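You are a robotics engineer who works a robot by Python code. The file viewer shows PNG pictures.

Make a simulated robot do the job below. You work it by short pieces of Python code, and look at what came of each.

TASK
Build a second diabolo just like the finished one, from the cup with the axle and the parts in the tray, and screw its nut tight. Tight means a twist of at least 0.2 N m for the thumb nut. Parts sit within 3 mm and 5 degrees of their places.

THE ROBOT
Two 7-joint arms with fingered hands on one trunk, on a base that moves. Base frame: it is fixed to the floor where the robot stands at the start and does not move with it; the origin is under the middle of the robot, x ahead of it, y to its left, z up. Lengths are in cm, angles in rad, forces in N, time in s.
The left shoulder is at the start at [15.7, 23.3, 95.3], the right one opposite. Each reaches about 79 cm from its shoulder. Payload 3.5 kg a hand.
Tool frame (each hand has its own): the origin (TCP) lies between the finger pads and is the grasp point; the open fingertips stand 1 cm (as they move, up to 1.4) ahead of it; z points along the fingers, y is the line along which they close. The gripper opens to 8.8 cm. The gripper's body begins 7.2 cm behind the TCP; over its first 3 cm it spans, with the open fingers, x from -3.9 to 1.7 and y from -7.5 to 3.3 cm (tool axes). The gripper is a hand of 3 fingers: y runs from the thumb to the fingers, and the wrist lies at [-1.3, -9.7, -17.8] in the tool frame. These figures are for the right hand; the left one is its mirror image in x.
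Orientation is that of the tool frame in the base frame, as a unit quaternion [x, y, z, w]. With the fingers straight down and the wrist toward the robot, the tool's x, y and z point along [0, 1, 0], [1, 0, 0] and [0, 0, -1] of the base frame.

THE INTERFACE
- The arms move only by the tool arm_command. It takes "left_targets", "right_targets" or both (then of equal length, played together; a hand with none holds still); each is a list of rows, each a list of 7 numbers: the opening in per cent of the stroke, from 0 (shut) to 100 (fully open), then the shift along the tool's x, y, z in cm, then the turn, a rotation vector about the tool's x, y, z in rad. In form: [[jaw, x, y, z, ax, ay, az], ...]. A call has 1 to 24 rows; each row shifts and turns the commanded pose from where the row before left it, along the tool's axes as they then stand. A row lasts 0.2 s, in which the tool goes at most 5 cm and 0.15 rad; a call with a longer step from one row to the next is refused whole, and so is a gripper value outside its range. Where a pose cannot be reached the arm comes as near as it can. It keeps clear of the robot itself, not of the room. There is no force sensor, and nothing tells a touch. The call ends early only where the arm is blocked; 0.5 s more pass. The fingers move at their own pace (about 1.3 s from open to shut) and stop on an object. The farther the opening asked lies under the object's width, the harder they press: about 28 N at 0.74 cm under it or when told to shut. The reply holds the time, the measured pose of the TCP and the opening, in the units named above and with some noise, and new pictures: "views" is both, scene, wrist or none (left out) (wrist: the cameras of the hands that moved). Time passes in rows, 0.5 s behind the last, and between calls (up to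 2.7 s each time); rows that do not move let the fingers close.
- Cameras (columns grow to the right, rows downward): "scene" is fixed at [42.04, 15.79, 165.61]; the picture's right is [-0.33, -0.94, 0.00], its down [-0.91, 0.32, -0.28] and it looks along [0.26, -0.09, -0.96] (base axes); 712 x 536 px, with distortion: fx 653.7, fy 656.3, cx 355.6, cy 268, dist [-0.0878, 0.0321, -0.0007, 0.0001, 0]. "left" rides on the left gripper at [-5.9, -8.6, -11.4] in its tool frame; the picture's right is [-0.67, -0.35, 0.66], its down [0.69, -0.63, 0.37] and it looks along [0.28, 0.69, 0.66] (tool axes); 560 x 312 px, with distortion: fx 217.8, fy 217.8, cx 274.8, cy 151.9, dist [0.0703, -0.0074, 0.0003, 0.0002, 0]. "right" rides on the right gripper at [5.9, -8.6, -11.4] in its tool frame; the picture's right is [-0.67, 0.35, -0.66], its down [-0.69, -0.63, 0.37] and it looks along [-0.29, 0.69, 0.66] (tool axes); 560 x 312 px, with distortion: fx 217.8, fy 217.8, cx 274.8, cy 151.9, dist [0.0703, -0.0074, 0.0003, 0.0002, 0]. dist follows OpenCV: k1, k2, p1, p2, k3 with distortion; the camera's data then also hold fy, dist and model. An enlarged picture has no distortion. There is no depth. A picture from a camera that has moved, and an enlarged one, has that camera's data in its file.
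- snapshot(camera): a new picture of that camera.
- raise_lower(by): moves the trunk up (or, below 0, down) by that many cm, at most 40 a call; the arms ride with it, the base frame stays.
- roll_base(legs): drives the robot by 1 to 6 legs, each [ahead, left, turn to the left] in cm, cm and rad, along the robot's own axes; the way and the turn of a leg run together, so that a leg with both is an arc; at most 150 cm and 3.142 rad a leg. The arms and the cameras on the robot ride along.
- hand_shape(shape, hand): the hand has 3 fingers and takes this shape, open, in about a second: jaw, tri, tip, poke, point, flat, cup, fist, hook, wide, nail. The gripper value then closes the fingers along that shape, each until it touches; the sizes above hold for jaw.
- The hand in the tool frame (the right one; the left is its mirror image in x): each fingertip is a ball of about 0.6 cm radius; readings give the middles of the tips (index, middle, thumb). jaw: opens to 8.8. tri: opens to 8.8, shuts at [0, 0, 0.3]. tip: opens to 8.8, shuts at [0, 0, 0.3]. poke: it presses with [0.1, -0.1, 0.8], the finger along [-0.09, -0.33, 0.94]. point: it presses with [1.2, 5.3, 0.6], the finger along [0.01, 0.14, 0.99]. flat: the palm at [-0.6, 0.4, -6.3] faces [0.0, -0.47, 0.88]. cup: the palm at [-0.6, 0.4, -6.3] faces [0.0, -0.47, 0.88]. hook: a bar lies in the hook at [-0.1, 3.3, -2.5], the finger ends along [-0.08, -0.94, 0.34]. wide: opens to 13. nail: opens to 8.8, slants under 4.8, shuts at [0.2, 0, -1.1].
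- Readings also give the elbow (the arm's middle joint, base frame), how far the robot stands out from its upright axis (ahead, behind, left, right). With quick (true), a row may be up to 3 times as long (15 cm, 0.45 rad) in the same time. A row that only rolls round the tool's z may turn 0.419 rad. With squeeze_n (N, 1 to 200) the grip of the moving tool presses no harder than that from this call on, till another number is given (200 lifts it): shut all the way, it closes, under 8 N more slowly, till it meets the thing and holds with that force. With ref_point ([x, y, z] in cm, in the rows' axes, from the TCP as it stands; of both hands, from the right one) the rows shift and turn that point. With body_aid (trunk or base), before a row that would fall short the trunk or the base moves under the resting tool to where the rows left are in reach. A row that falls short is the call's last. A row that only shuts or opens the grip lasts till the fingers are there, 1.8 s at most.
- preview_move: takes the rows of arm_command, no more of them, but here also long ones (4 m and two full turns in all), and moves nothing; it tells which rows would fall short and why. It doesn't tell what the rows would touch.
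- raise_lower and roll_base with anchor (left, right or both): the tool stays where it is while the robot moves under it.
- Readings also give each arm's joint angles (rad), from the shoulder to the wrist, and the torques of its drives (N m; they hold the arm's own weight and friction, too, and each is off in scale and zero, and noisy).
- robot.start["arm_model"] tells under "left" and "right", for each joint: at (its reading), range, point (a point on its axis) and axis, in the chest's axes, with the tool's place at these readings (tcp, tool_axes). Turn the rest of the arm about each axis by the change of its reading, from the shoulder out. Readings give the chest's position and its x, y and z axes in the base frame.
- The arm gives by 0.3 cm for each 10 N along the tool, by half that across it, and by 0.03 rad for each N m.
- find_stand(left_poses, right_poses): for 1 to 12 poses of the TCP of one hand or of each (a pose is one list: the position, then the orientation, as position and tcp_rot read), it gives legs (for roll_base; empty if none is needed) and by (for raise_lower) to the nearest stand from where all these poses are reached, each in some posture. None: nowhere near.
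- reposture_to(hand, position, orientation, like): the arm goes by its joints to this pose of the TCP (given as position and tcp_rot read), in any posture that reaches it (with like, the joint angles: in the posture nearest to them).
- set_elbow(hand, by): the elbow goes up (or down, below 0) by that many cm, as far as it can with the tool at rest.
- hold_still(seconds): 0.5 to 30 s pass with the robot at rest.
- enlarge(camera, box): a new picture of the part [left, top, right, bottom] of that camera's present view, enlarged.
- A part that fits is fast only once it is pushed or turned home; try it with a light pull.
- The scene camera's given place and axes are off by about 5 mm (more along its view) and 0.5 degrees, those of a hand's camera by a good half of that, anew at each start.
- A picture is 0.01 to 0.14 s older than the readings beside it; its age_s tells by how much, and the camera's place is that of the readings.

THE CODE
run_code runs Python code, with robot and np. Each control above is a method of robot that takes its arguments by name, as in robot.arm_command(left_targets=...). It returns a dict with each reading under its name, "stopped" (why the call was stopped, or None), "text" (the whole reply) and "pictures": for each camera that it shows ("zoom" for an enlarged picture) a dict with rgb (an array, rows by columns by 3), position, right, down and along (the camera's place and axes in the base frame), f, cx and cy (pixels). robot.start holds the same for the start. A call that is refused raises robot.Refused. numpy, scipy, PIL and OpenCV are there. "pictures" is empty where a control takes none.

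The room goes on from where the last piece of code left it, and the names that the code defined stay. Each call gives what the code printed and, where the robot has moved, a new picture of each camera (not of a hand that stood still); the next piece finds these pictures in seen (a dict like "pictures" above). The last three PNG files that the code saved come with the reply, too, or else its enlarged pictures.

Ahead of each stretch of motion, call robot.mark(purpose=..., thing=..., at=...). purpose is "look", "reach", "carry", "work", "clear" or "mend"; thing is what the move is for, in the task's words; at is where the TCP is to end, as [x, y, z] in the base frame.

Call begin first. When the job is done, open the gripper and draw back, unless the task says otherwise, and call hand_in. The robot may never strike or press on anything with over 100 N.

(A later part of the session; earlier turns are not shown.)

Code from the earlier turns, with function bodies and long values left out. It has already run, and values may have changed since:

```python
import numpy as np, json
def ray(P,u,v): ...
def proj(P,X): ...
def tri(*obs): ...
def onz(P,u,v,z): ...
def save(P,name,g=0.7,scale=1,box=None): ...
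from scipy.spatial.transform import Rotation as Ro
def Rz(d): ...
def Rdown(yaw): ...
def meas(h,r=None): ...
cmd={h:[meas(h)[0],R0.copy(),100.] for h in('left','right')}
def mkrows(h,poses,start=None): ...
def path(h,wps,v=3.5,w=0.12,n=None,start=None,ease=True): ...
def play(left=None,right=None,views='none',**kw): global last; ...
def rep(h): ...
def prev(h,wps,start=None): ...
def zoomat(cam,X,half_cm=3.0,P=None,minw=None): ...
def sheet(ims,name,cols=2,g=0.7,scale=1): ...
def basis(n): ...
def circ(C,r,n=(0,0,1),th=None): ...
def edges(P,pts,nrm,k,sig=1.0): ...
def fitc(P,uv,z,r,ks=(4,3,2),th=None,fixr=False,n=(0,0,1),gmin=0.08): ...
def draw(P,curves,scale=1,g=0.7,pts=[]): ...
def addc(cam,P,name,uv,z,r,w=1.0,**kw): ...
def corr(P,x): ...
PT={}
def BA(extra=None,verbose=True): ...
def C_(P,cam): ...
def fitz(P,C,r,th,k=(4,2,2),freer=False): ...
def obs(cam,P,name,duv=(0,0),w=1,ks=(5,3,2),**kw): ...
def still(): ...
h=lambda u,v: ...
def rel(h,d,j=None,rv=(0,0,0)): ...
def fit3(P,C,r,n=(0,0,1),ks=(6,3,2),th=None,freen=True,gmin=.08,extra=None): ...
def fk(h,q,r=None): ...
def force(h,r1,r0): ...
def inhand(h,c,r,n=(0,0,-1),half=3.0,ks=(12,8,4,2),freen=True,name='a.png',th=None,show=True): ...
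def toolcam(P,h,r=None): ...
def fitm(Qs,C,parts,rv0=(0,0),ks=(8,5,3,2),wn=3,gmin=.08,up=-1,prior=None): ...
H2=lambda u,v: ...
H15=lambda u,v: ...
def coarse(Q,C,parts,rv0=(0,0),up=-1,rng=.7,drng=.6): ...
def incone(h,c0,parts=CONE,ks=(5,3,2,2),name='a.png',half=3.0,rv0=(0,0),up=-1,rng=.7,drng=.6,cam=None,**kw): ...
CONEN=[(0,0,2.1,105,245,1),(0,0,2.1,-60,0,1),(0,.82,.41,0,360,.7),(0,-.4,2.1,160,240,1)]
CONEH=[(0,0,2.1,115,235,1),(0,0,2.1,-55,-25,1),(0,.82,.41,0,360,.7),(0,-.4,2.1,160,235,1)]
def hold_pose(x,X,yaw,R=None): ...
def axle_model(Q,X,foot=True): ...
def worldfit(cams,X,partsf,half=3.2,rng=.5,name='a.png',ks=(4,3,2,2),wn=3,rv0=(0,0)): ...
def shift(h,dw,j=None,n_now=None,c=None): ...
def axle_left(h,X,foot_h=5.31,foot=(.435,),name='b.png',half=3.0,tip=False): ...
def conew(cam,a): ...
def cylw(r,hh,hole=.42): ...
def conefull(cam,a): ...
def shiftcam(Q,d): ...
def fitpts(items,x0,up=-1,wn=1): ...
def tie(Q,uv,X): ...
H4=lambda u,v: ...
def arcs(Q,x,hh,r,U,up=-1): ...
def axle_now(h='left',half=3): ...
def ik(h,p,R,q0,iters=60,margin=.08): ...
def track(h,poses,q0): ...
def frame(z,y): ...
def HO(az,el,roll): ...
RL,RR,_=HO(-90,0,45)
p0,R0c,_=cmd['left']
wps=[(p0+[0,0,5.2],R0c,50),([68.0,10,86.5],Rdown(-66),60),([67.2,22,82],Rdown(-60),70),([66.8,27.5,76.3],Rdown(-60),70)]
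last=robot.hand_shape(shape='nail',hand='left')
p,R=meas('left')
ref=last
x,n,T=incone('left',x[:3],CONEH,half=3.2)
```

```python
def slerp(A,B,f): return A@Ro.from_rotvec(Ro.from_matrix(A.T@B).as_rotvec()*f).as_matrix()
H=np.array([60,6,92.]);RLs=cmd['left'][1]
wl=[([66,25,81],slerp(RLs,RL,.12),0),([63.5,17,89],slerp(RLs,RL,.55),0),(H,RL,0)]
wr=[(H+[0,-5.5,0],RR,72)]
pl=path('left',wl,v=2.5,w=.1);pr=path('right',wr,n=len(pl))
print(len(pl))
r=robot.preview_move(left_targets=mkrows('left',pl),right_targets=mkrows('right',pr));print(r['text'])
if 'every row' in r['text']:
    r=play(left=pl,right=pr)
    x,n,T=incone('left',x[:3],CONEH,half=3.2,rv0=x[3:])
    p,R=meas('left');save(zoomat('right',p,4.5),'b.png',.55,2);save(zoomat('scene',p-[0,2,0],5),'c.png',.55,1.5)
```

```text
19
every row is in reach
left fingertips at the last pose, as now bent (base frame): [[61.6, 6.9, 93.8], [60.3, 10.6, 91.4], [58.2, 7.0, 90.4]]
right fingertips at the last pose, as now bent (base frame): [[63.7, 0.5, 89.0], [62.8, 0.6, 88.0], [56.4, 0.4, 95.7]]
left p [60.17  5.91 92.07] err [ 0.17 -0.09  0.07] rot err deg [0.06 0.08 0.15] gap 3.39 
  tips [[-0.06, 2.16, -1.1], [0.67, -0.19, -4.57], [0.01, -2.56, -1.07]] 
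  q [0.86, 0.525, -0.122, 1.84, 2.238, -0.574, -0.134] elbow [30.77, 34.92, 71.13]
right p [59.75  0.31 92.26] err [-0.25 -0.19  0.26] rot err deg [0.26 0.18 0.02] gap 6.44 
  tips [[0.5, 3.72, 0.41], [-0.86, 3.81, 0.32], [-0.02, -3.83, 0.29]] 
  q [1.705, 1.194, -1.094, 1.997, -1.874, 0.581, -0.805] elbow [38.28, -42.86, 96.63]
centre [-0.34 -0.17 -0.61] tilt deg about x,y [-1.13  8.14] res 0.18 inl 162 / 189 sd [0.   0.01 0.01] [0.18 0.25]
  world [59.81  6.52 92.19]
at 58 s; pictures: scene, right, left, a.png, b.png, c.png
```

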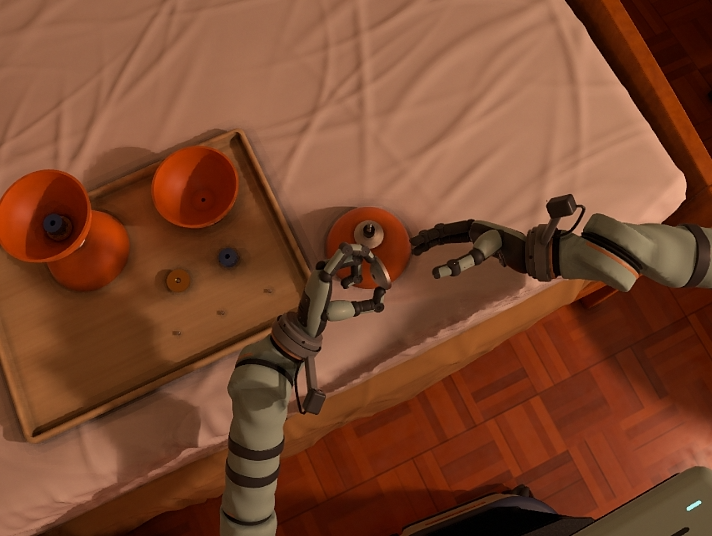

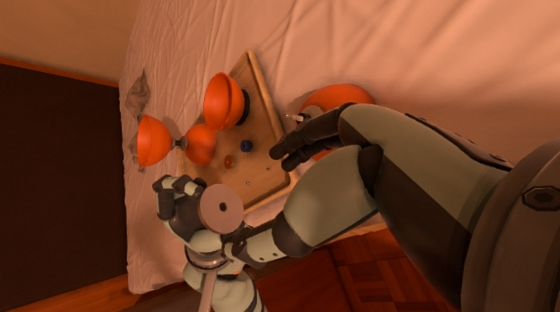

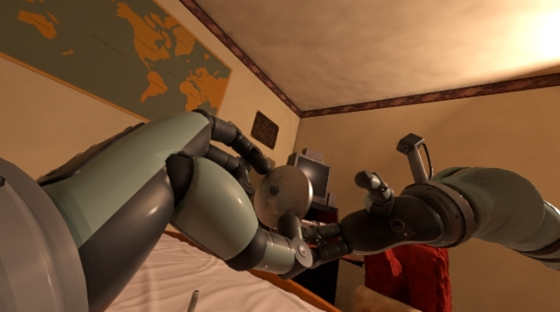

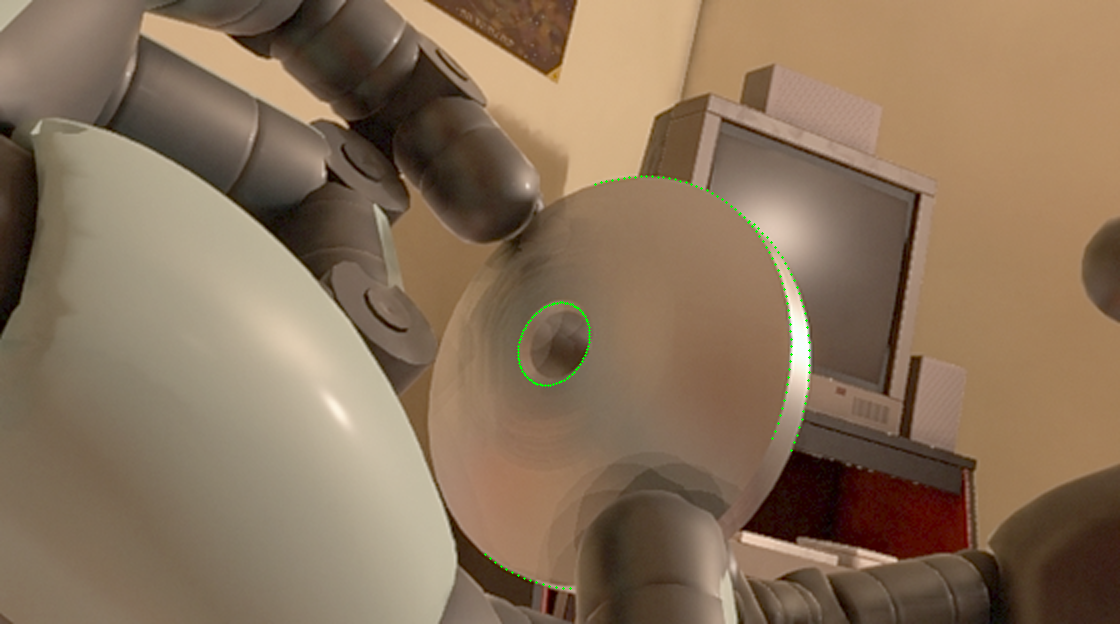

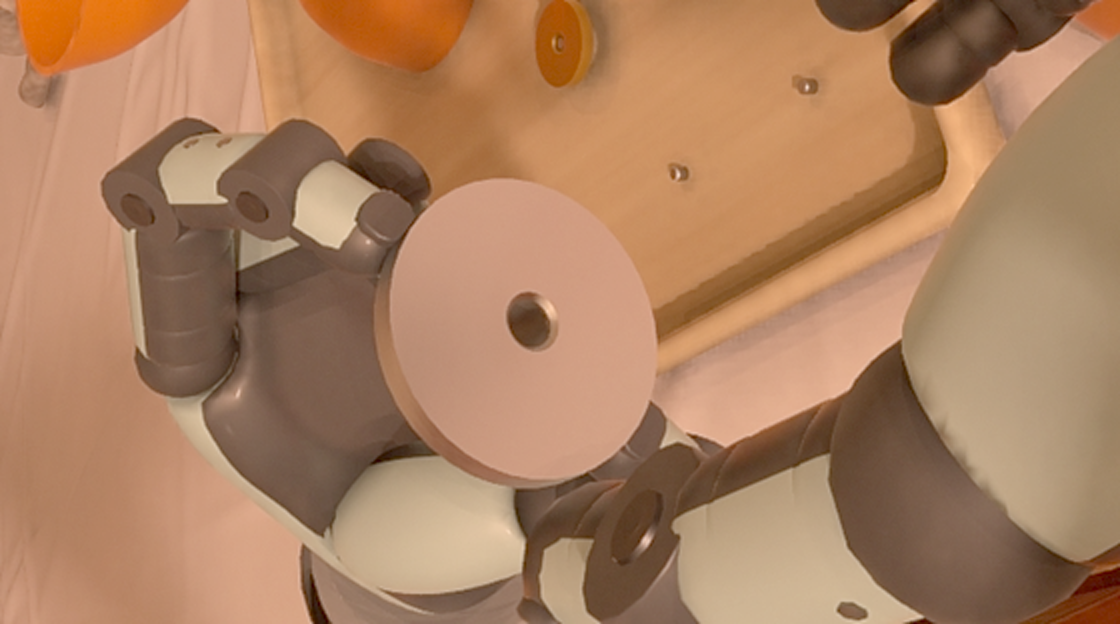

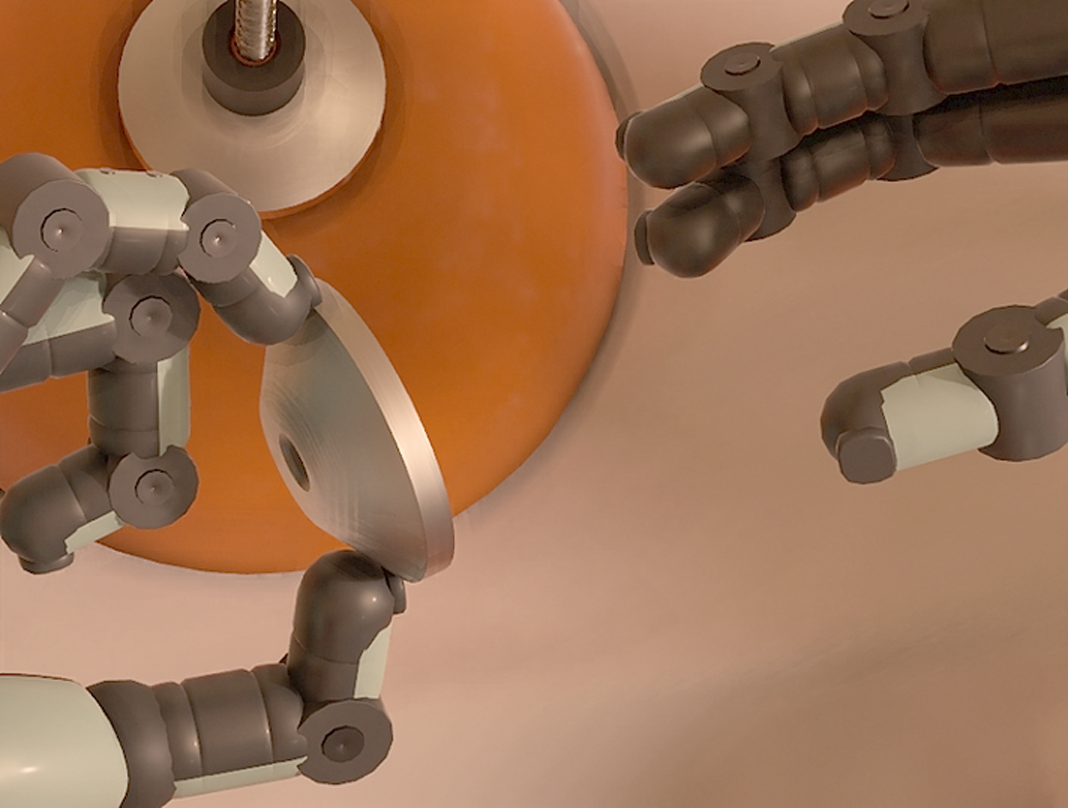

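```python
pL,RLm=meas('left');pR,RRm=meas('right')
Cw=pL+RLm@x[:3];nw_=RLm@n   # rim edge centre, axis toward the narrow side
print('cone',Cw,nw_,'in right tool',RRm.T@(Cw-pR),RRm.T@nw_)
nr=RRm.T@nw_;rv=np.cross([0,0,1],nr)[:2]
FLAT=[(0,-.4,2.1,0,360,1),(0,-.4,.42,0,360,1)]
xr,nr,Tr=incone('right',RRm.T@(Cw-pR),FLAT,half=3.2,rv0=rv,up=1,name='a.png',rng=.9)
tipsR=np.array(last['right_fingertips'])
PA=zoomat('right',pR+RRm@(tipsR[0]+tipsR[1])/2,1.5);PB=zoomat('right',pR+RRm@tipsR[2],1.5)
TA,TB=toolcam(C_(PA,'right'),'right'),toolcam(C_(PB,'right'),'right')
vis=tipsR*[1,1,0]
sheet([draw(T_,[circ(t,.58,n=t-T_['position']) for t in vis],2,.5) for T_ in(TA,TB)],'b.png',1,1)
PS=zoomat('scene',pL-[0,2,0],5);TS=toolcam(C_(PS,'scene'),'right')
M=Ro.from_rotvec([xr[3],xr[4],0]).as_matrix()
save(draw(TS,[circ(t,.58,n=t-TS['position']) for t in vis]+[circ(xr[:3],2.1,nr),circ(xr[:3]-.4*nr,2.1,nr),circ(xr[:3]+.82*nr,.41,nr)],2,.5),'c.png',1)
```

```text
cone [59.81  6.52 92.19] [-0.12  0.99  0.09] in right tool [-0.03  0.11  6.21] [-0.02 -0.14  0.99]
centre [0.11 0.05 5.5 ] tilt deg about x,y [ 9.58 -1.58] res 0.01 inl 252 / 273 sd [0.   0.01 0.01] [0.08 0.08]
  world [59.86  5.81 92.32]
at 58 s; pictures: a.png, b.png, c.png
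```

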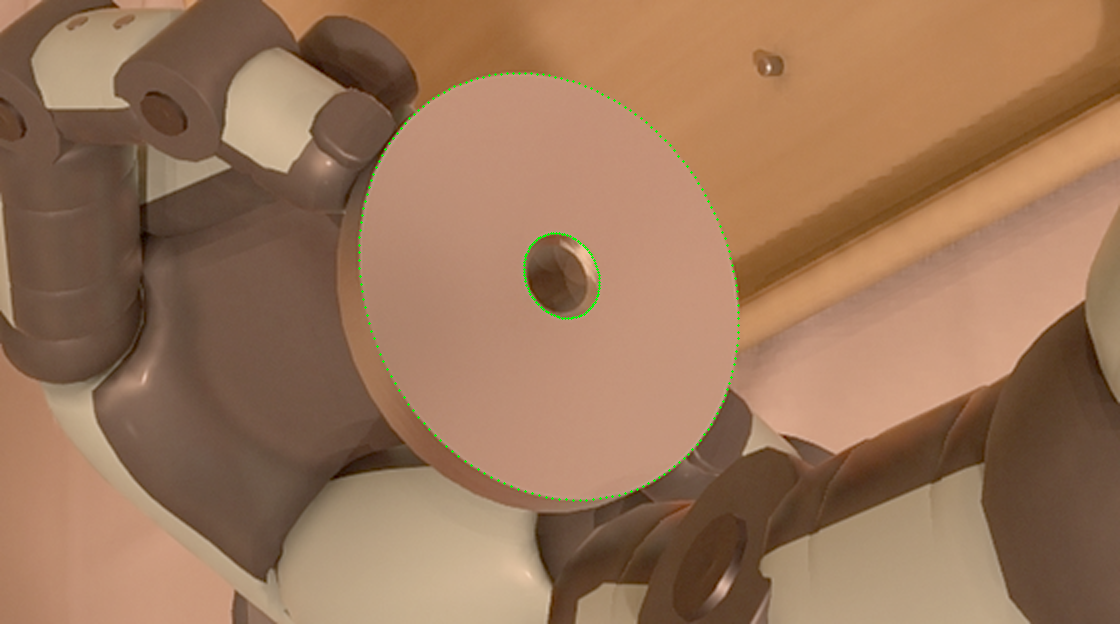

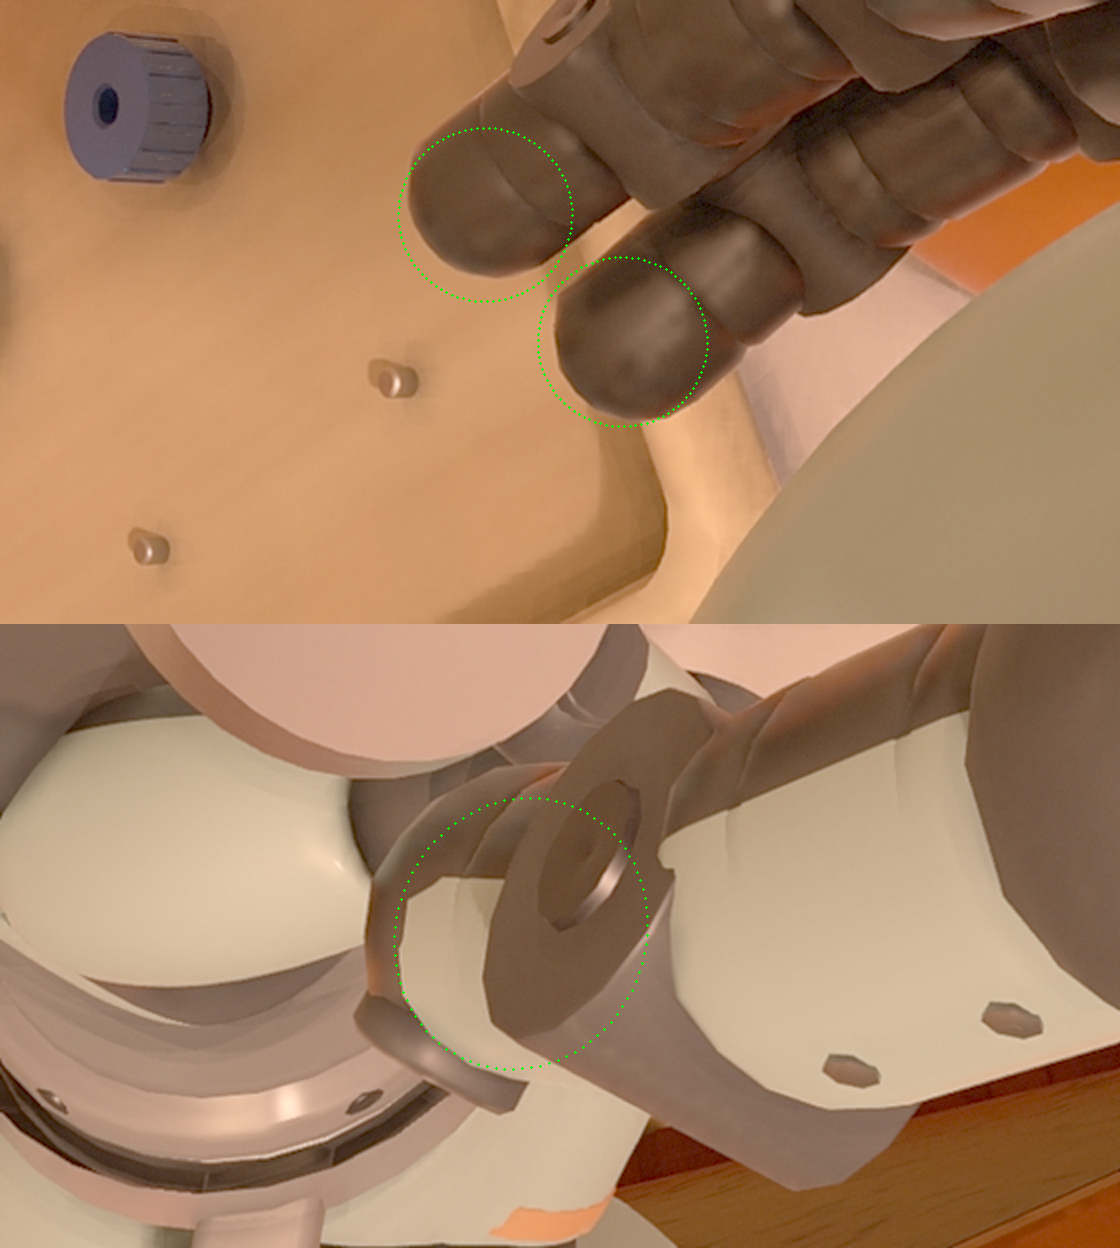

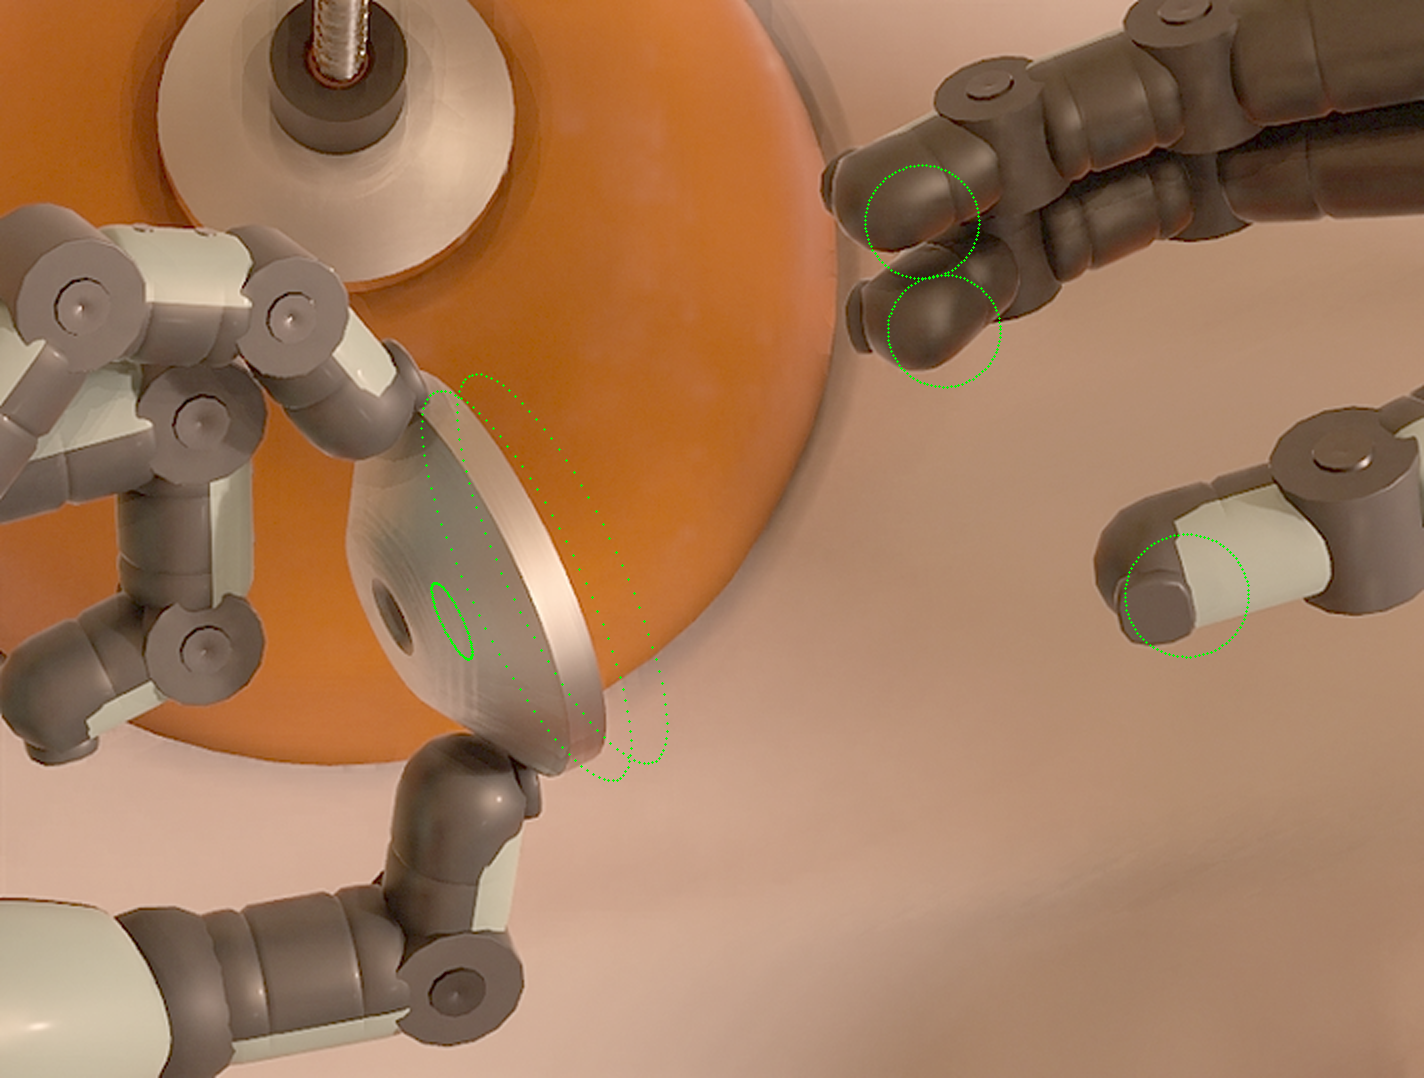

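```python
TS2=tie(TS,H2(393,617),xr[:3]+.82*nr)
for nm,o,t in[('index',((TA,*H2(494,193)),(TS2,*H2(888,196))),0),('middle',((TA,*H2(640,335)),(TS2,*H2(919,315))),1),('thumb',((TB,*H2(500,281)),(TS2,*H2(1153,558))),2)]:
    print(nm,tri(*o),tipsR[t])
print(np.round(last['right_joint torques'],2))
```

```text
tie [-0.16 -0.17 -0.53]
index (array([ 0.66,  3.67, -0.27]), [0.03, 0.03]) [0.5  3.72 0.41]
middle (array([-0.77,  3.66, -0.31]), [0.02, 0.02]) [-0.86  3.81  0.32]
thumb (array([ 0.29, -3.92, -0.3 ]), [0.0, 0.0]) [-0.02 -3.83  0.29]
[12.3   4.83  6.48 -0.91  0.03 -0.43 -0.03]
at 58 s; pictures: none, as the robot has not moved
```

```python
GR=np.array([.03,-.08,-.2])
Mr=Ro.from_rotvec([xr[3],xr[4],0]).as_matrix();d=xr[:3]-Mr@GR;print(d)
robot.mark(purpose='reach',thing='second cone washer',at=list(pR+RRm@d))
rv=[xr[3],xr[4],0]
r=play(right=path('right',[rel('right',d-Mr@[0,0,2.5],63,rv),rel('right',d,63,rv)],v=2,w=.1,n=5))
FLAT2=[(0,-.4,2.1,-50,130,1),(0,-.4,2.1,130,200,.5),(0,-.4,.42,0,360,1)]
xr,nr,Tr=incone('right',GR,FLAT2,half=3.2,up=1,name='a.png',rng=.6)
pL,_=meas('left');save(zoomat('scene',pL,5),'c.png',.55,1.5)
```

```text
[0.07 0.1  5.71]
right p [60.01  6.05 92.33] err [-0.11 -0.16  0.35] rot err deg [ 0.01  0.21 -0.17] gap 5.62 
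  tips [[0.59, 3.33, 0.36], [-0.88, 3.37, 0.26], [0.03, -3.33, 0.29]] 
  q [1.73, 1.018, -1.11, 1.854, -1.663, 0.49, -1.014] elbow [41.78, -38.72, 94.51]
centre [-0.09 -0.05 -0.11] tilt deg about x,y [ 0.3  -0.38] res 0.24 inl 190 / 210 sd [0.01 0.01 0.02] [0.14 0.13]
  world [59.92  5.93 92.29]
at 59 s; pictures: scene, right, a.png, c.png
```

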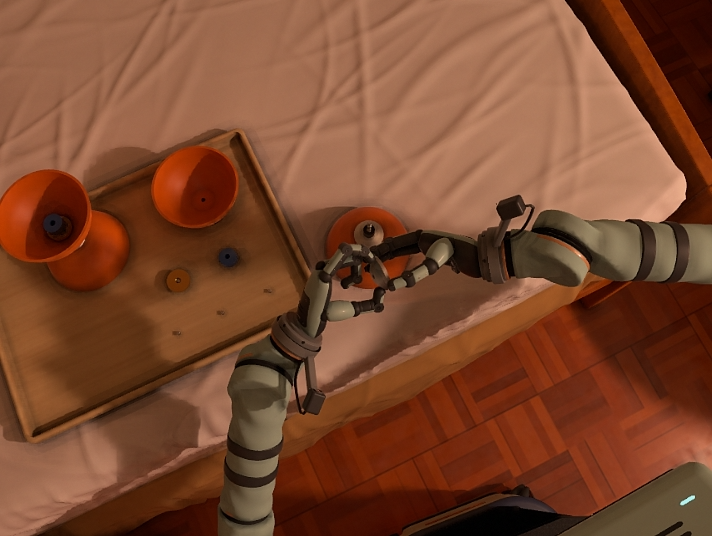

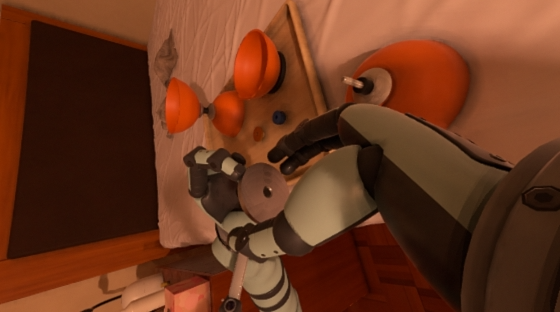

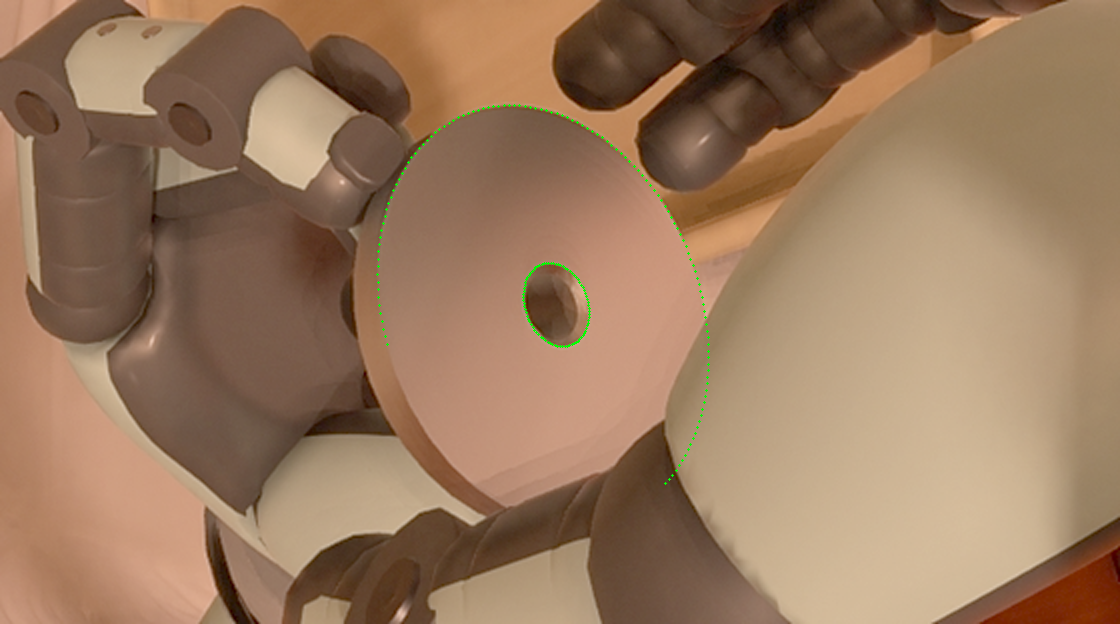

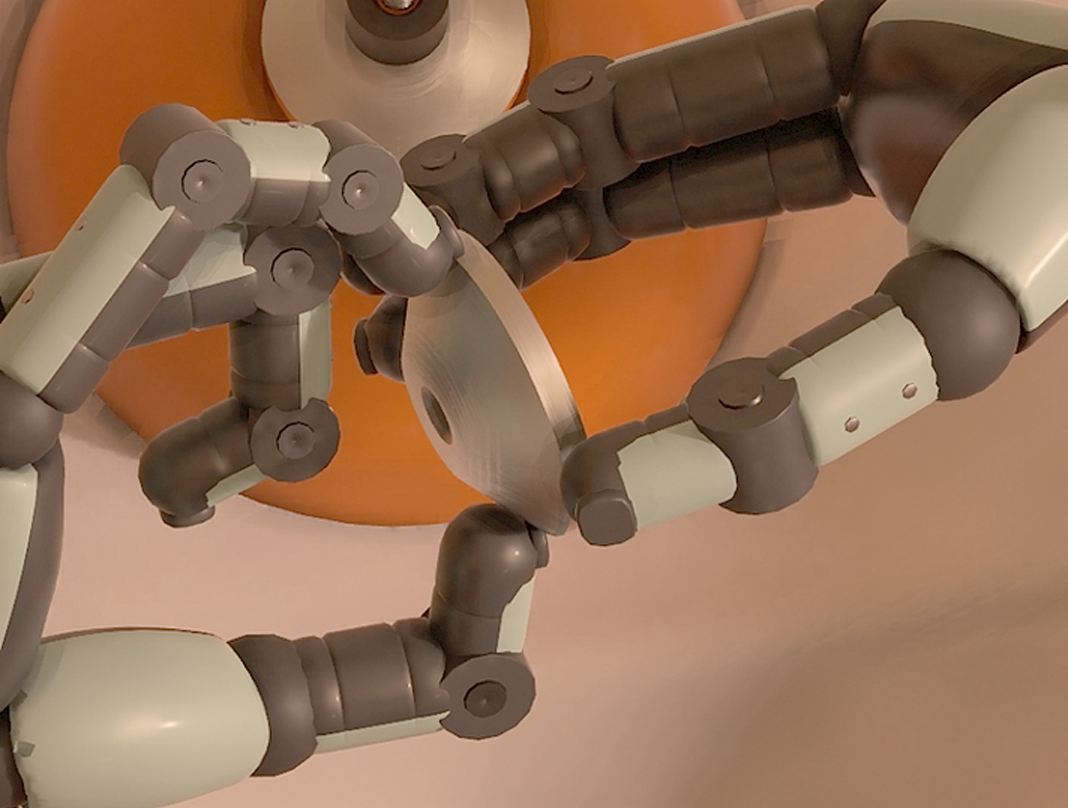

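```python
r=play(right=[rel('right',[-.05,0,.12],0)],squeeze_n=8)
FLAT2=[(0,-.4,2.1,-35,60,1),(0,-.4,2.1,125,160,1),(0,-.4,.42,0,360,1),(0,0,2.1,-35,10,.7)]
xr,nr,Tr=incone('right',xr[:3],FLAT2,half=3.2,up=1,name='a.png',rng=.6)
save(zoomat('scene',pL,5),'c.png',.55,1.5);save(zoomat('left',pL,3.5),'b.png',.55,2)
```

```text
right p [60.03  6.12 92.13] err [-0.04 -0.21  0.17] rot err deg [ 0.04  0.29 -0.24] gap 4.35 
  tips [[0.53, 2.82, 0.46], [-0.86, 2.64, 0.29], [0.01, -2.98, 0.3]] 
  q [1.731, 1.011, -1.112, 1.848, -1.669, 0.49, -1.009] elbow [41.82, -38.77, 94.46]
centre [ 0.05 -0.27 -0.12] tilt deg about x,y [ 0.44 -0.51] res 0.24 inl 147 / 172 sd [0.01 0.01 0.02] [0.26 0.17]
  world [59.89  5.96 92.35]
at 60 s; pictures: scene, right, a.png, c.png, b.png
```

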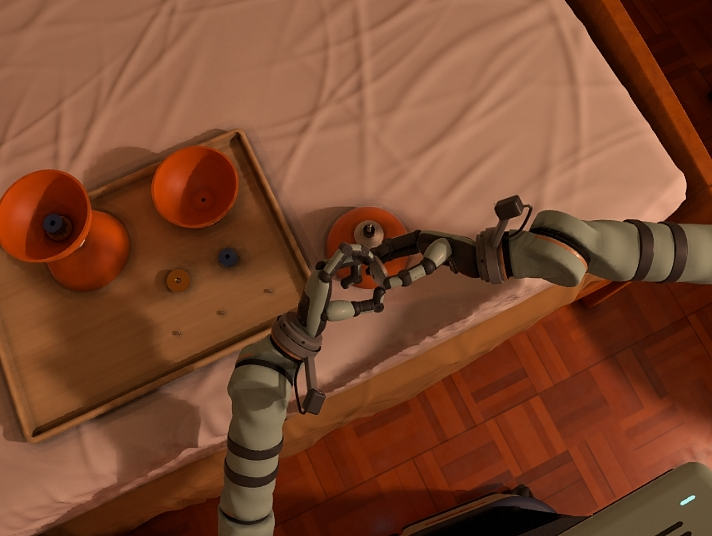

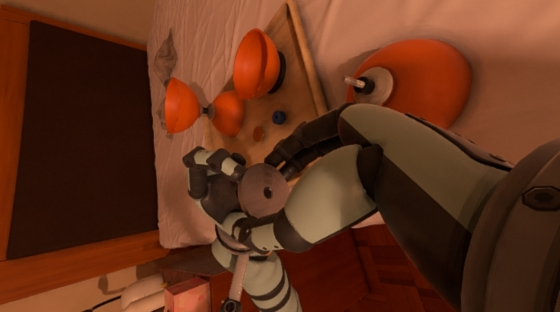

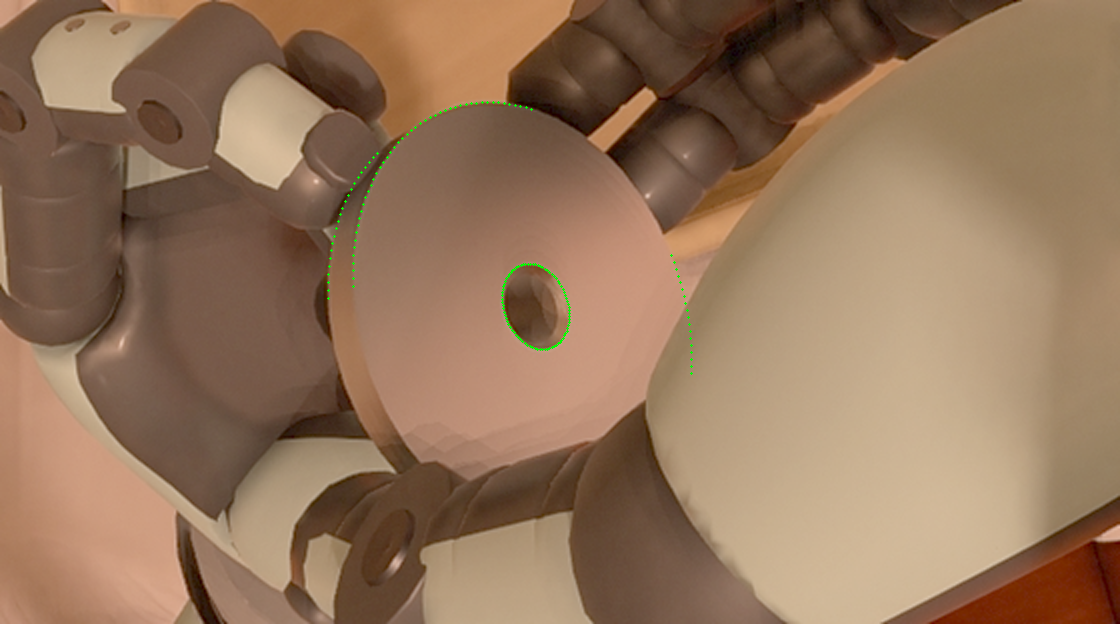

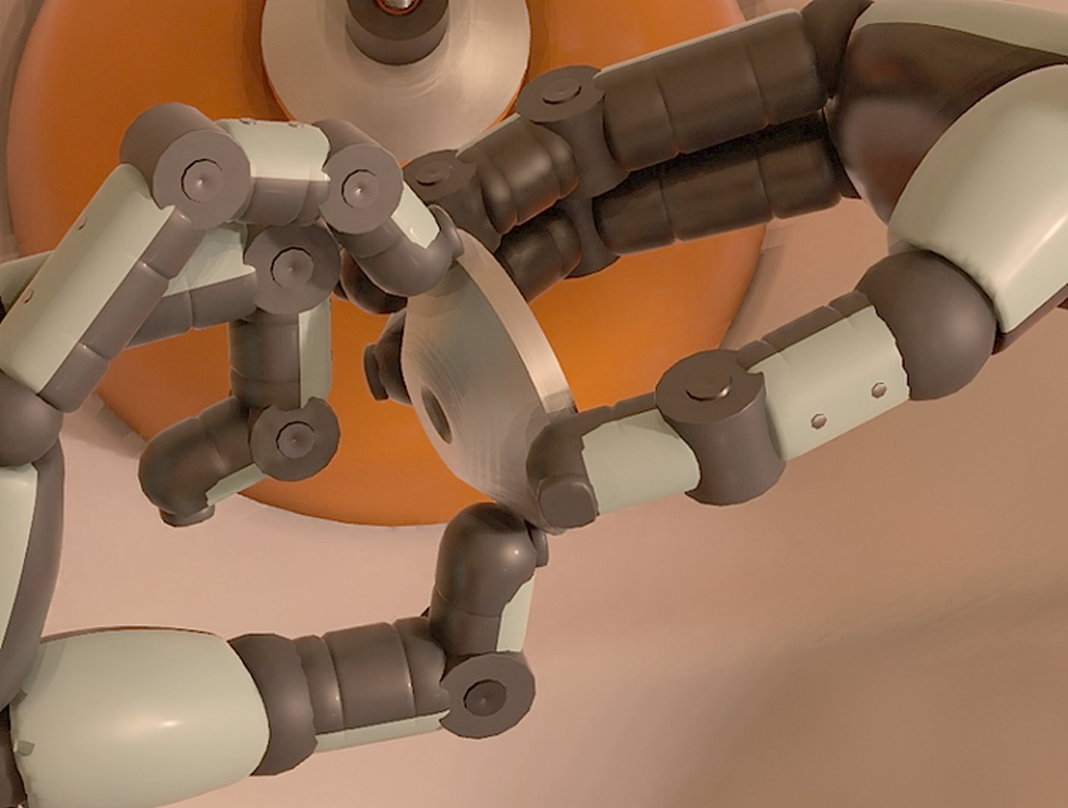

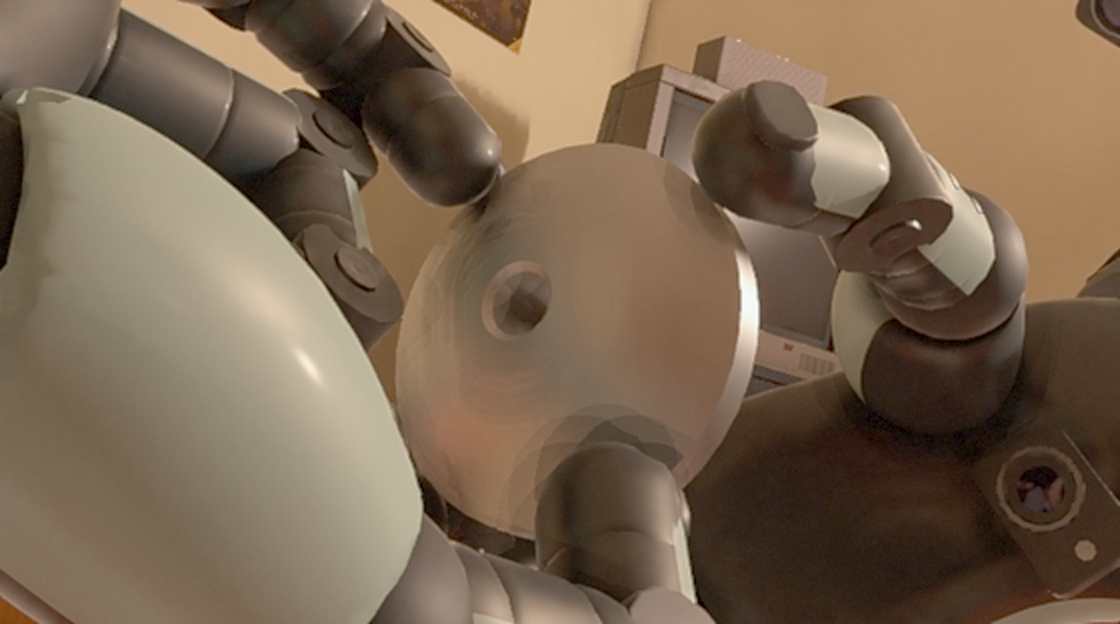

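```python
r=play(right=[rel('right',[0,0,0],0)],squeeze_n=8)
FLAT2=[(0,-.4,2.1,-35,135,1),(0,-.4,.42,0,360,1),(0,0,2.1,-35,10,.7)]
xr,nr,Tr=incone('right',xr[:3],FLAT2,half=3.2,up=1,name='a.png',rng=.6)
save(zoomat('left',pL,3.5),'b.png',.55,2);print(last['time'])
```

```text
right p [60.04  6.14 92.16] err [-0.03 -0.19  0.2 ] rot err deg [ 0.22  0.23 -0.26] gap 3.54 
  tips [[0.52, 2.27, 0.38], [-0.92, 2.31, 0.26], [-0.02, -2.61, 0.26]] 
  q [1.731, 1.011, -1.112, 1.847, -1.669, 0.49, -1.009] elbow [41.82, -38.77, 94.46]
centre [ 0.1  -0.27 -0.16] tilt deg about x,y [-1.09  1.58] res 0.24 inl 176 / 195 sd [0.01 0.01 0.02] [0.17 0.15]
  world [59.94  5.94 92.4 ]
60.6
at 61 s; pictures: scene, right, a.png, b.png
```

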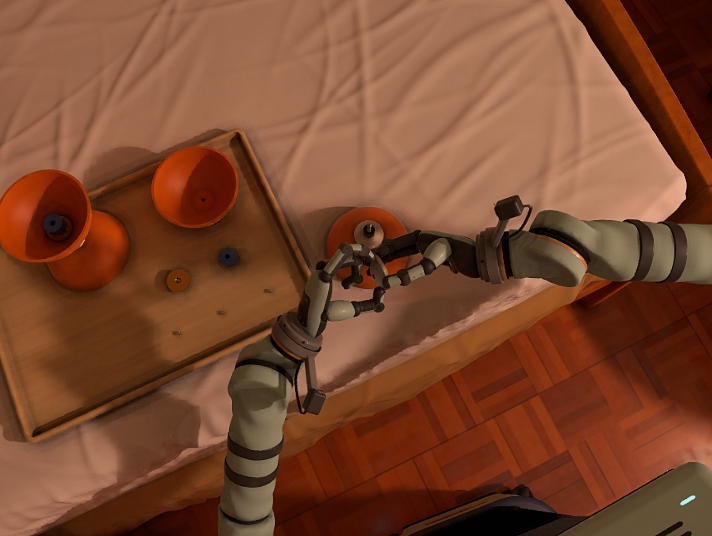

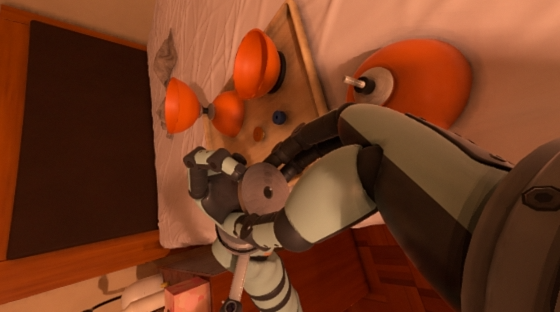

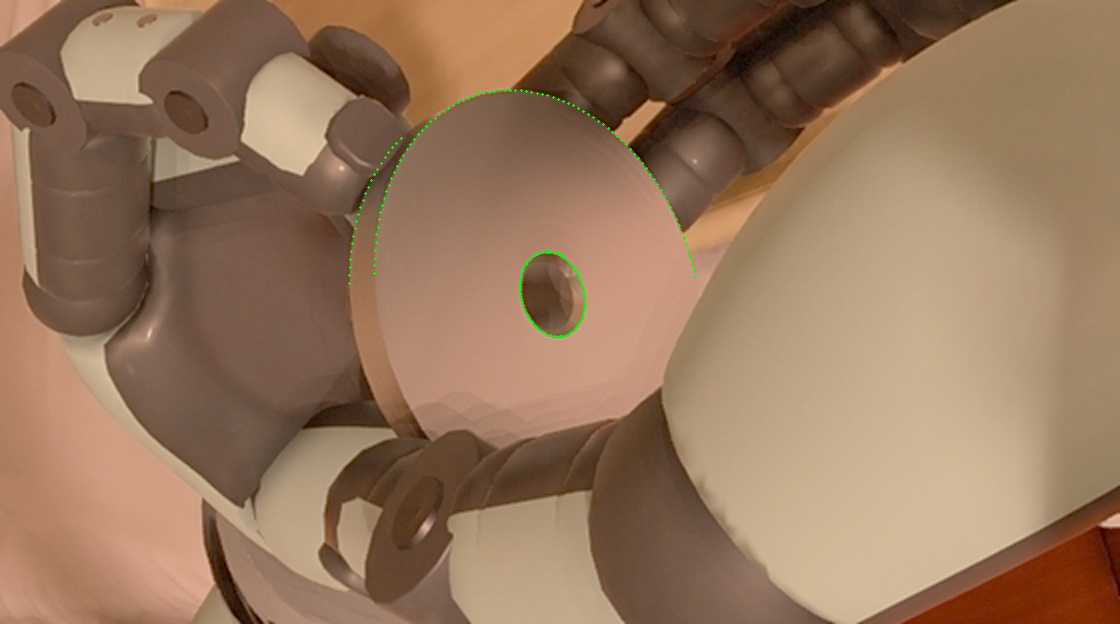

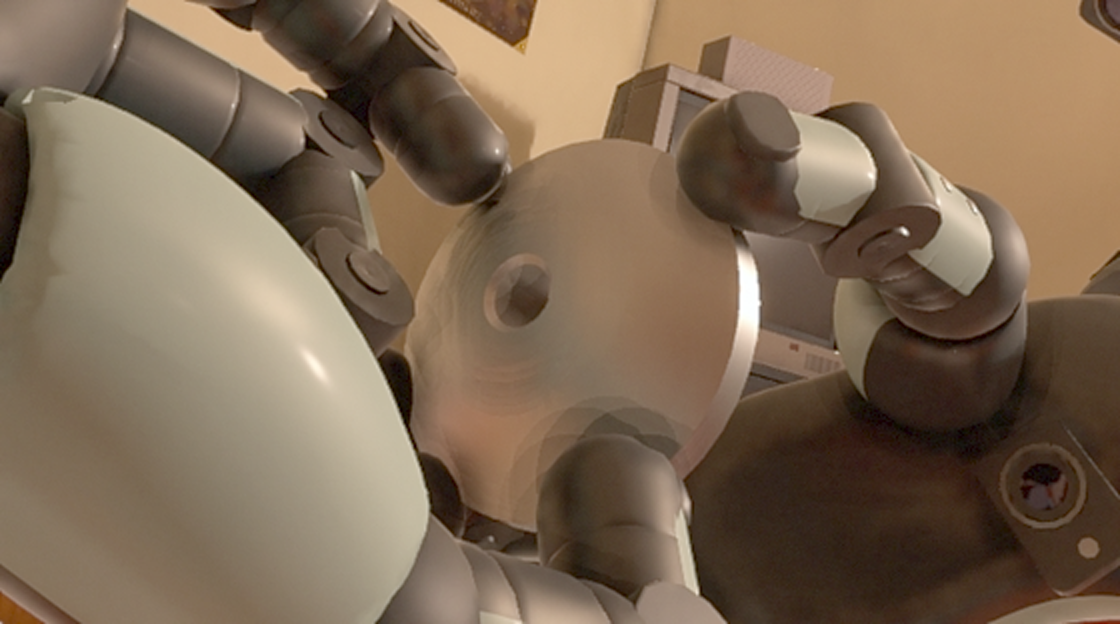

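```python
robot.mark(purpose='clear',thing='second cone washer',at=[60,12,92.])
r=play(left=[rel('left',[0,0,0],58)])
xr,nr,Tr=incone('right',xr[:3],FLAT2,half=3.2,up=1,name='a.png',rng=.6,rv0=xr[3:])
PC=zoomat('scene',[84.5,25.5,78],7.5);QC=C_(PC,'scene');save(PC,'b.png',.7,1.5)
PC2=zoomat('right',[84.5,25.5,77],8);QC2=C_(PC2,'right');save(PC2,'c.png',.7,2)
```

```text
left p [60.18  5.93 92.07] err [ 0.18 -0.07  0.07] rot err deg [0.18 0.15 0.01] gap 5.05 
  tips [[-0.03, 3.11, -0.94], [0.74, -0.39, -4.0], [-0.05, -3.23, -1.09]] 
  q [0.871, 0.539, -0.127, 1.852, 2.227, -0.559, -0.12] elbow [30.88, 35.32, 71.38]
centre [-0.37 -0.57 -0.4 ] tilt deg about x,y [-0.06  3.32] res 0.74 inl 76 / 169 sd [0.01 0.02 0.03] [0.24 0.27]
  world [59.42  5.61 92.24]
at 62 s; pictures: scene, right, left, a.png, b.png, c.png
```

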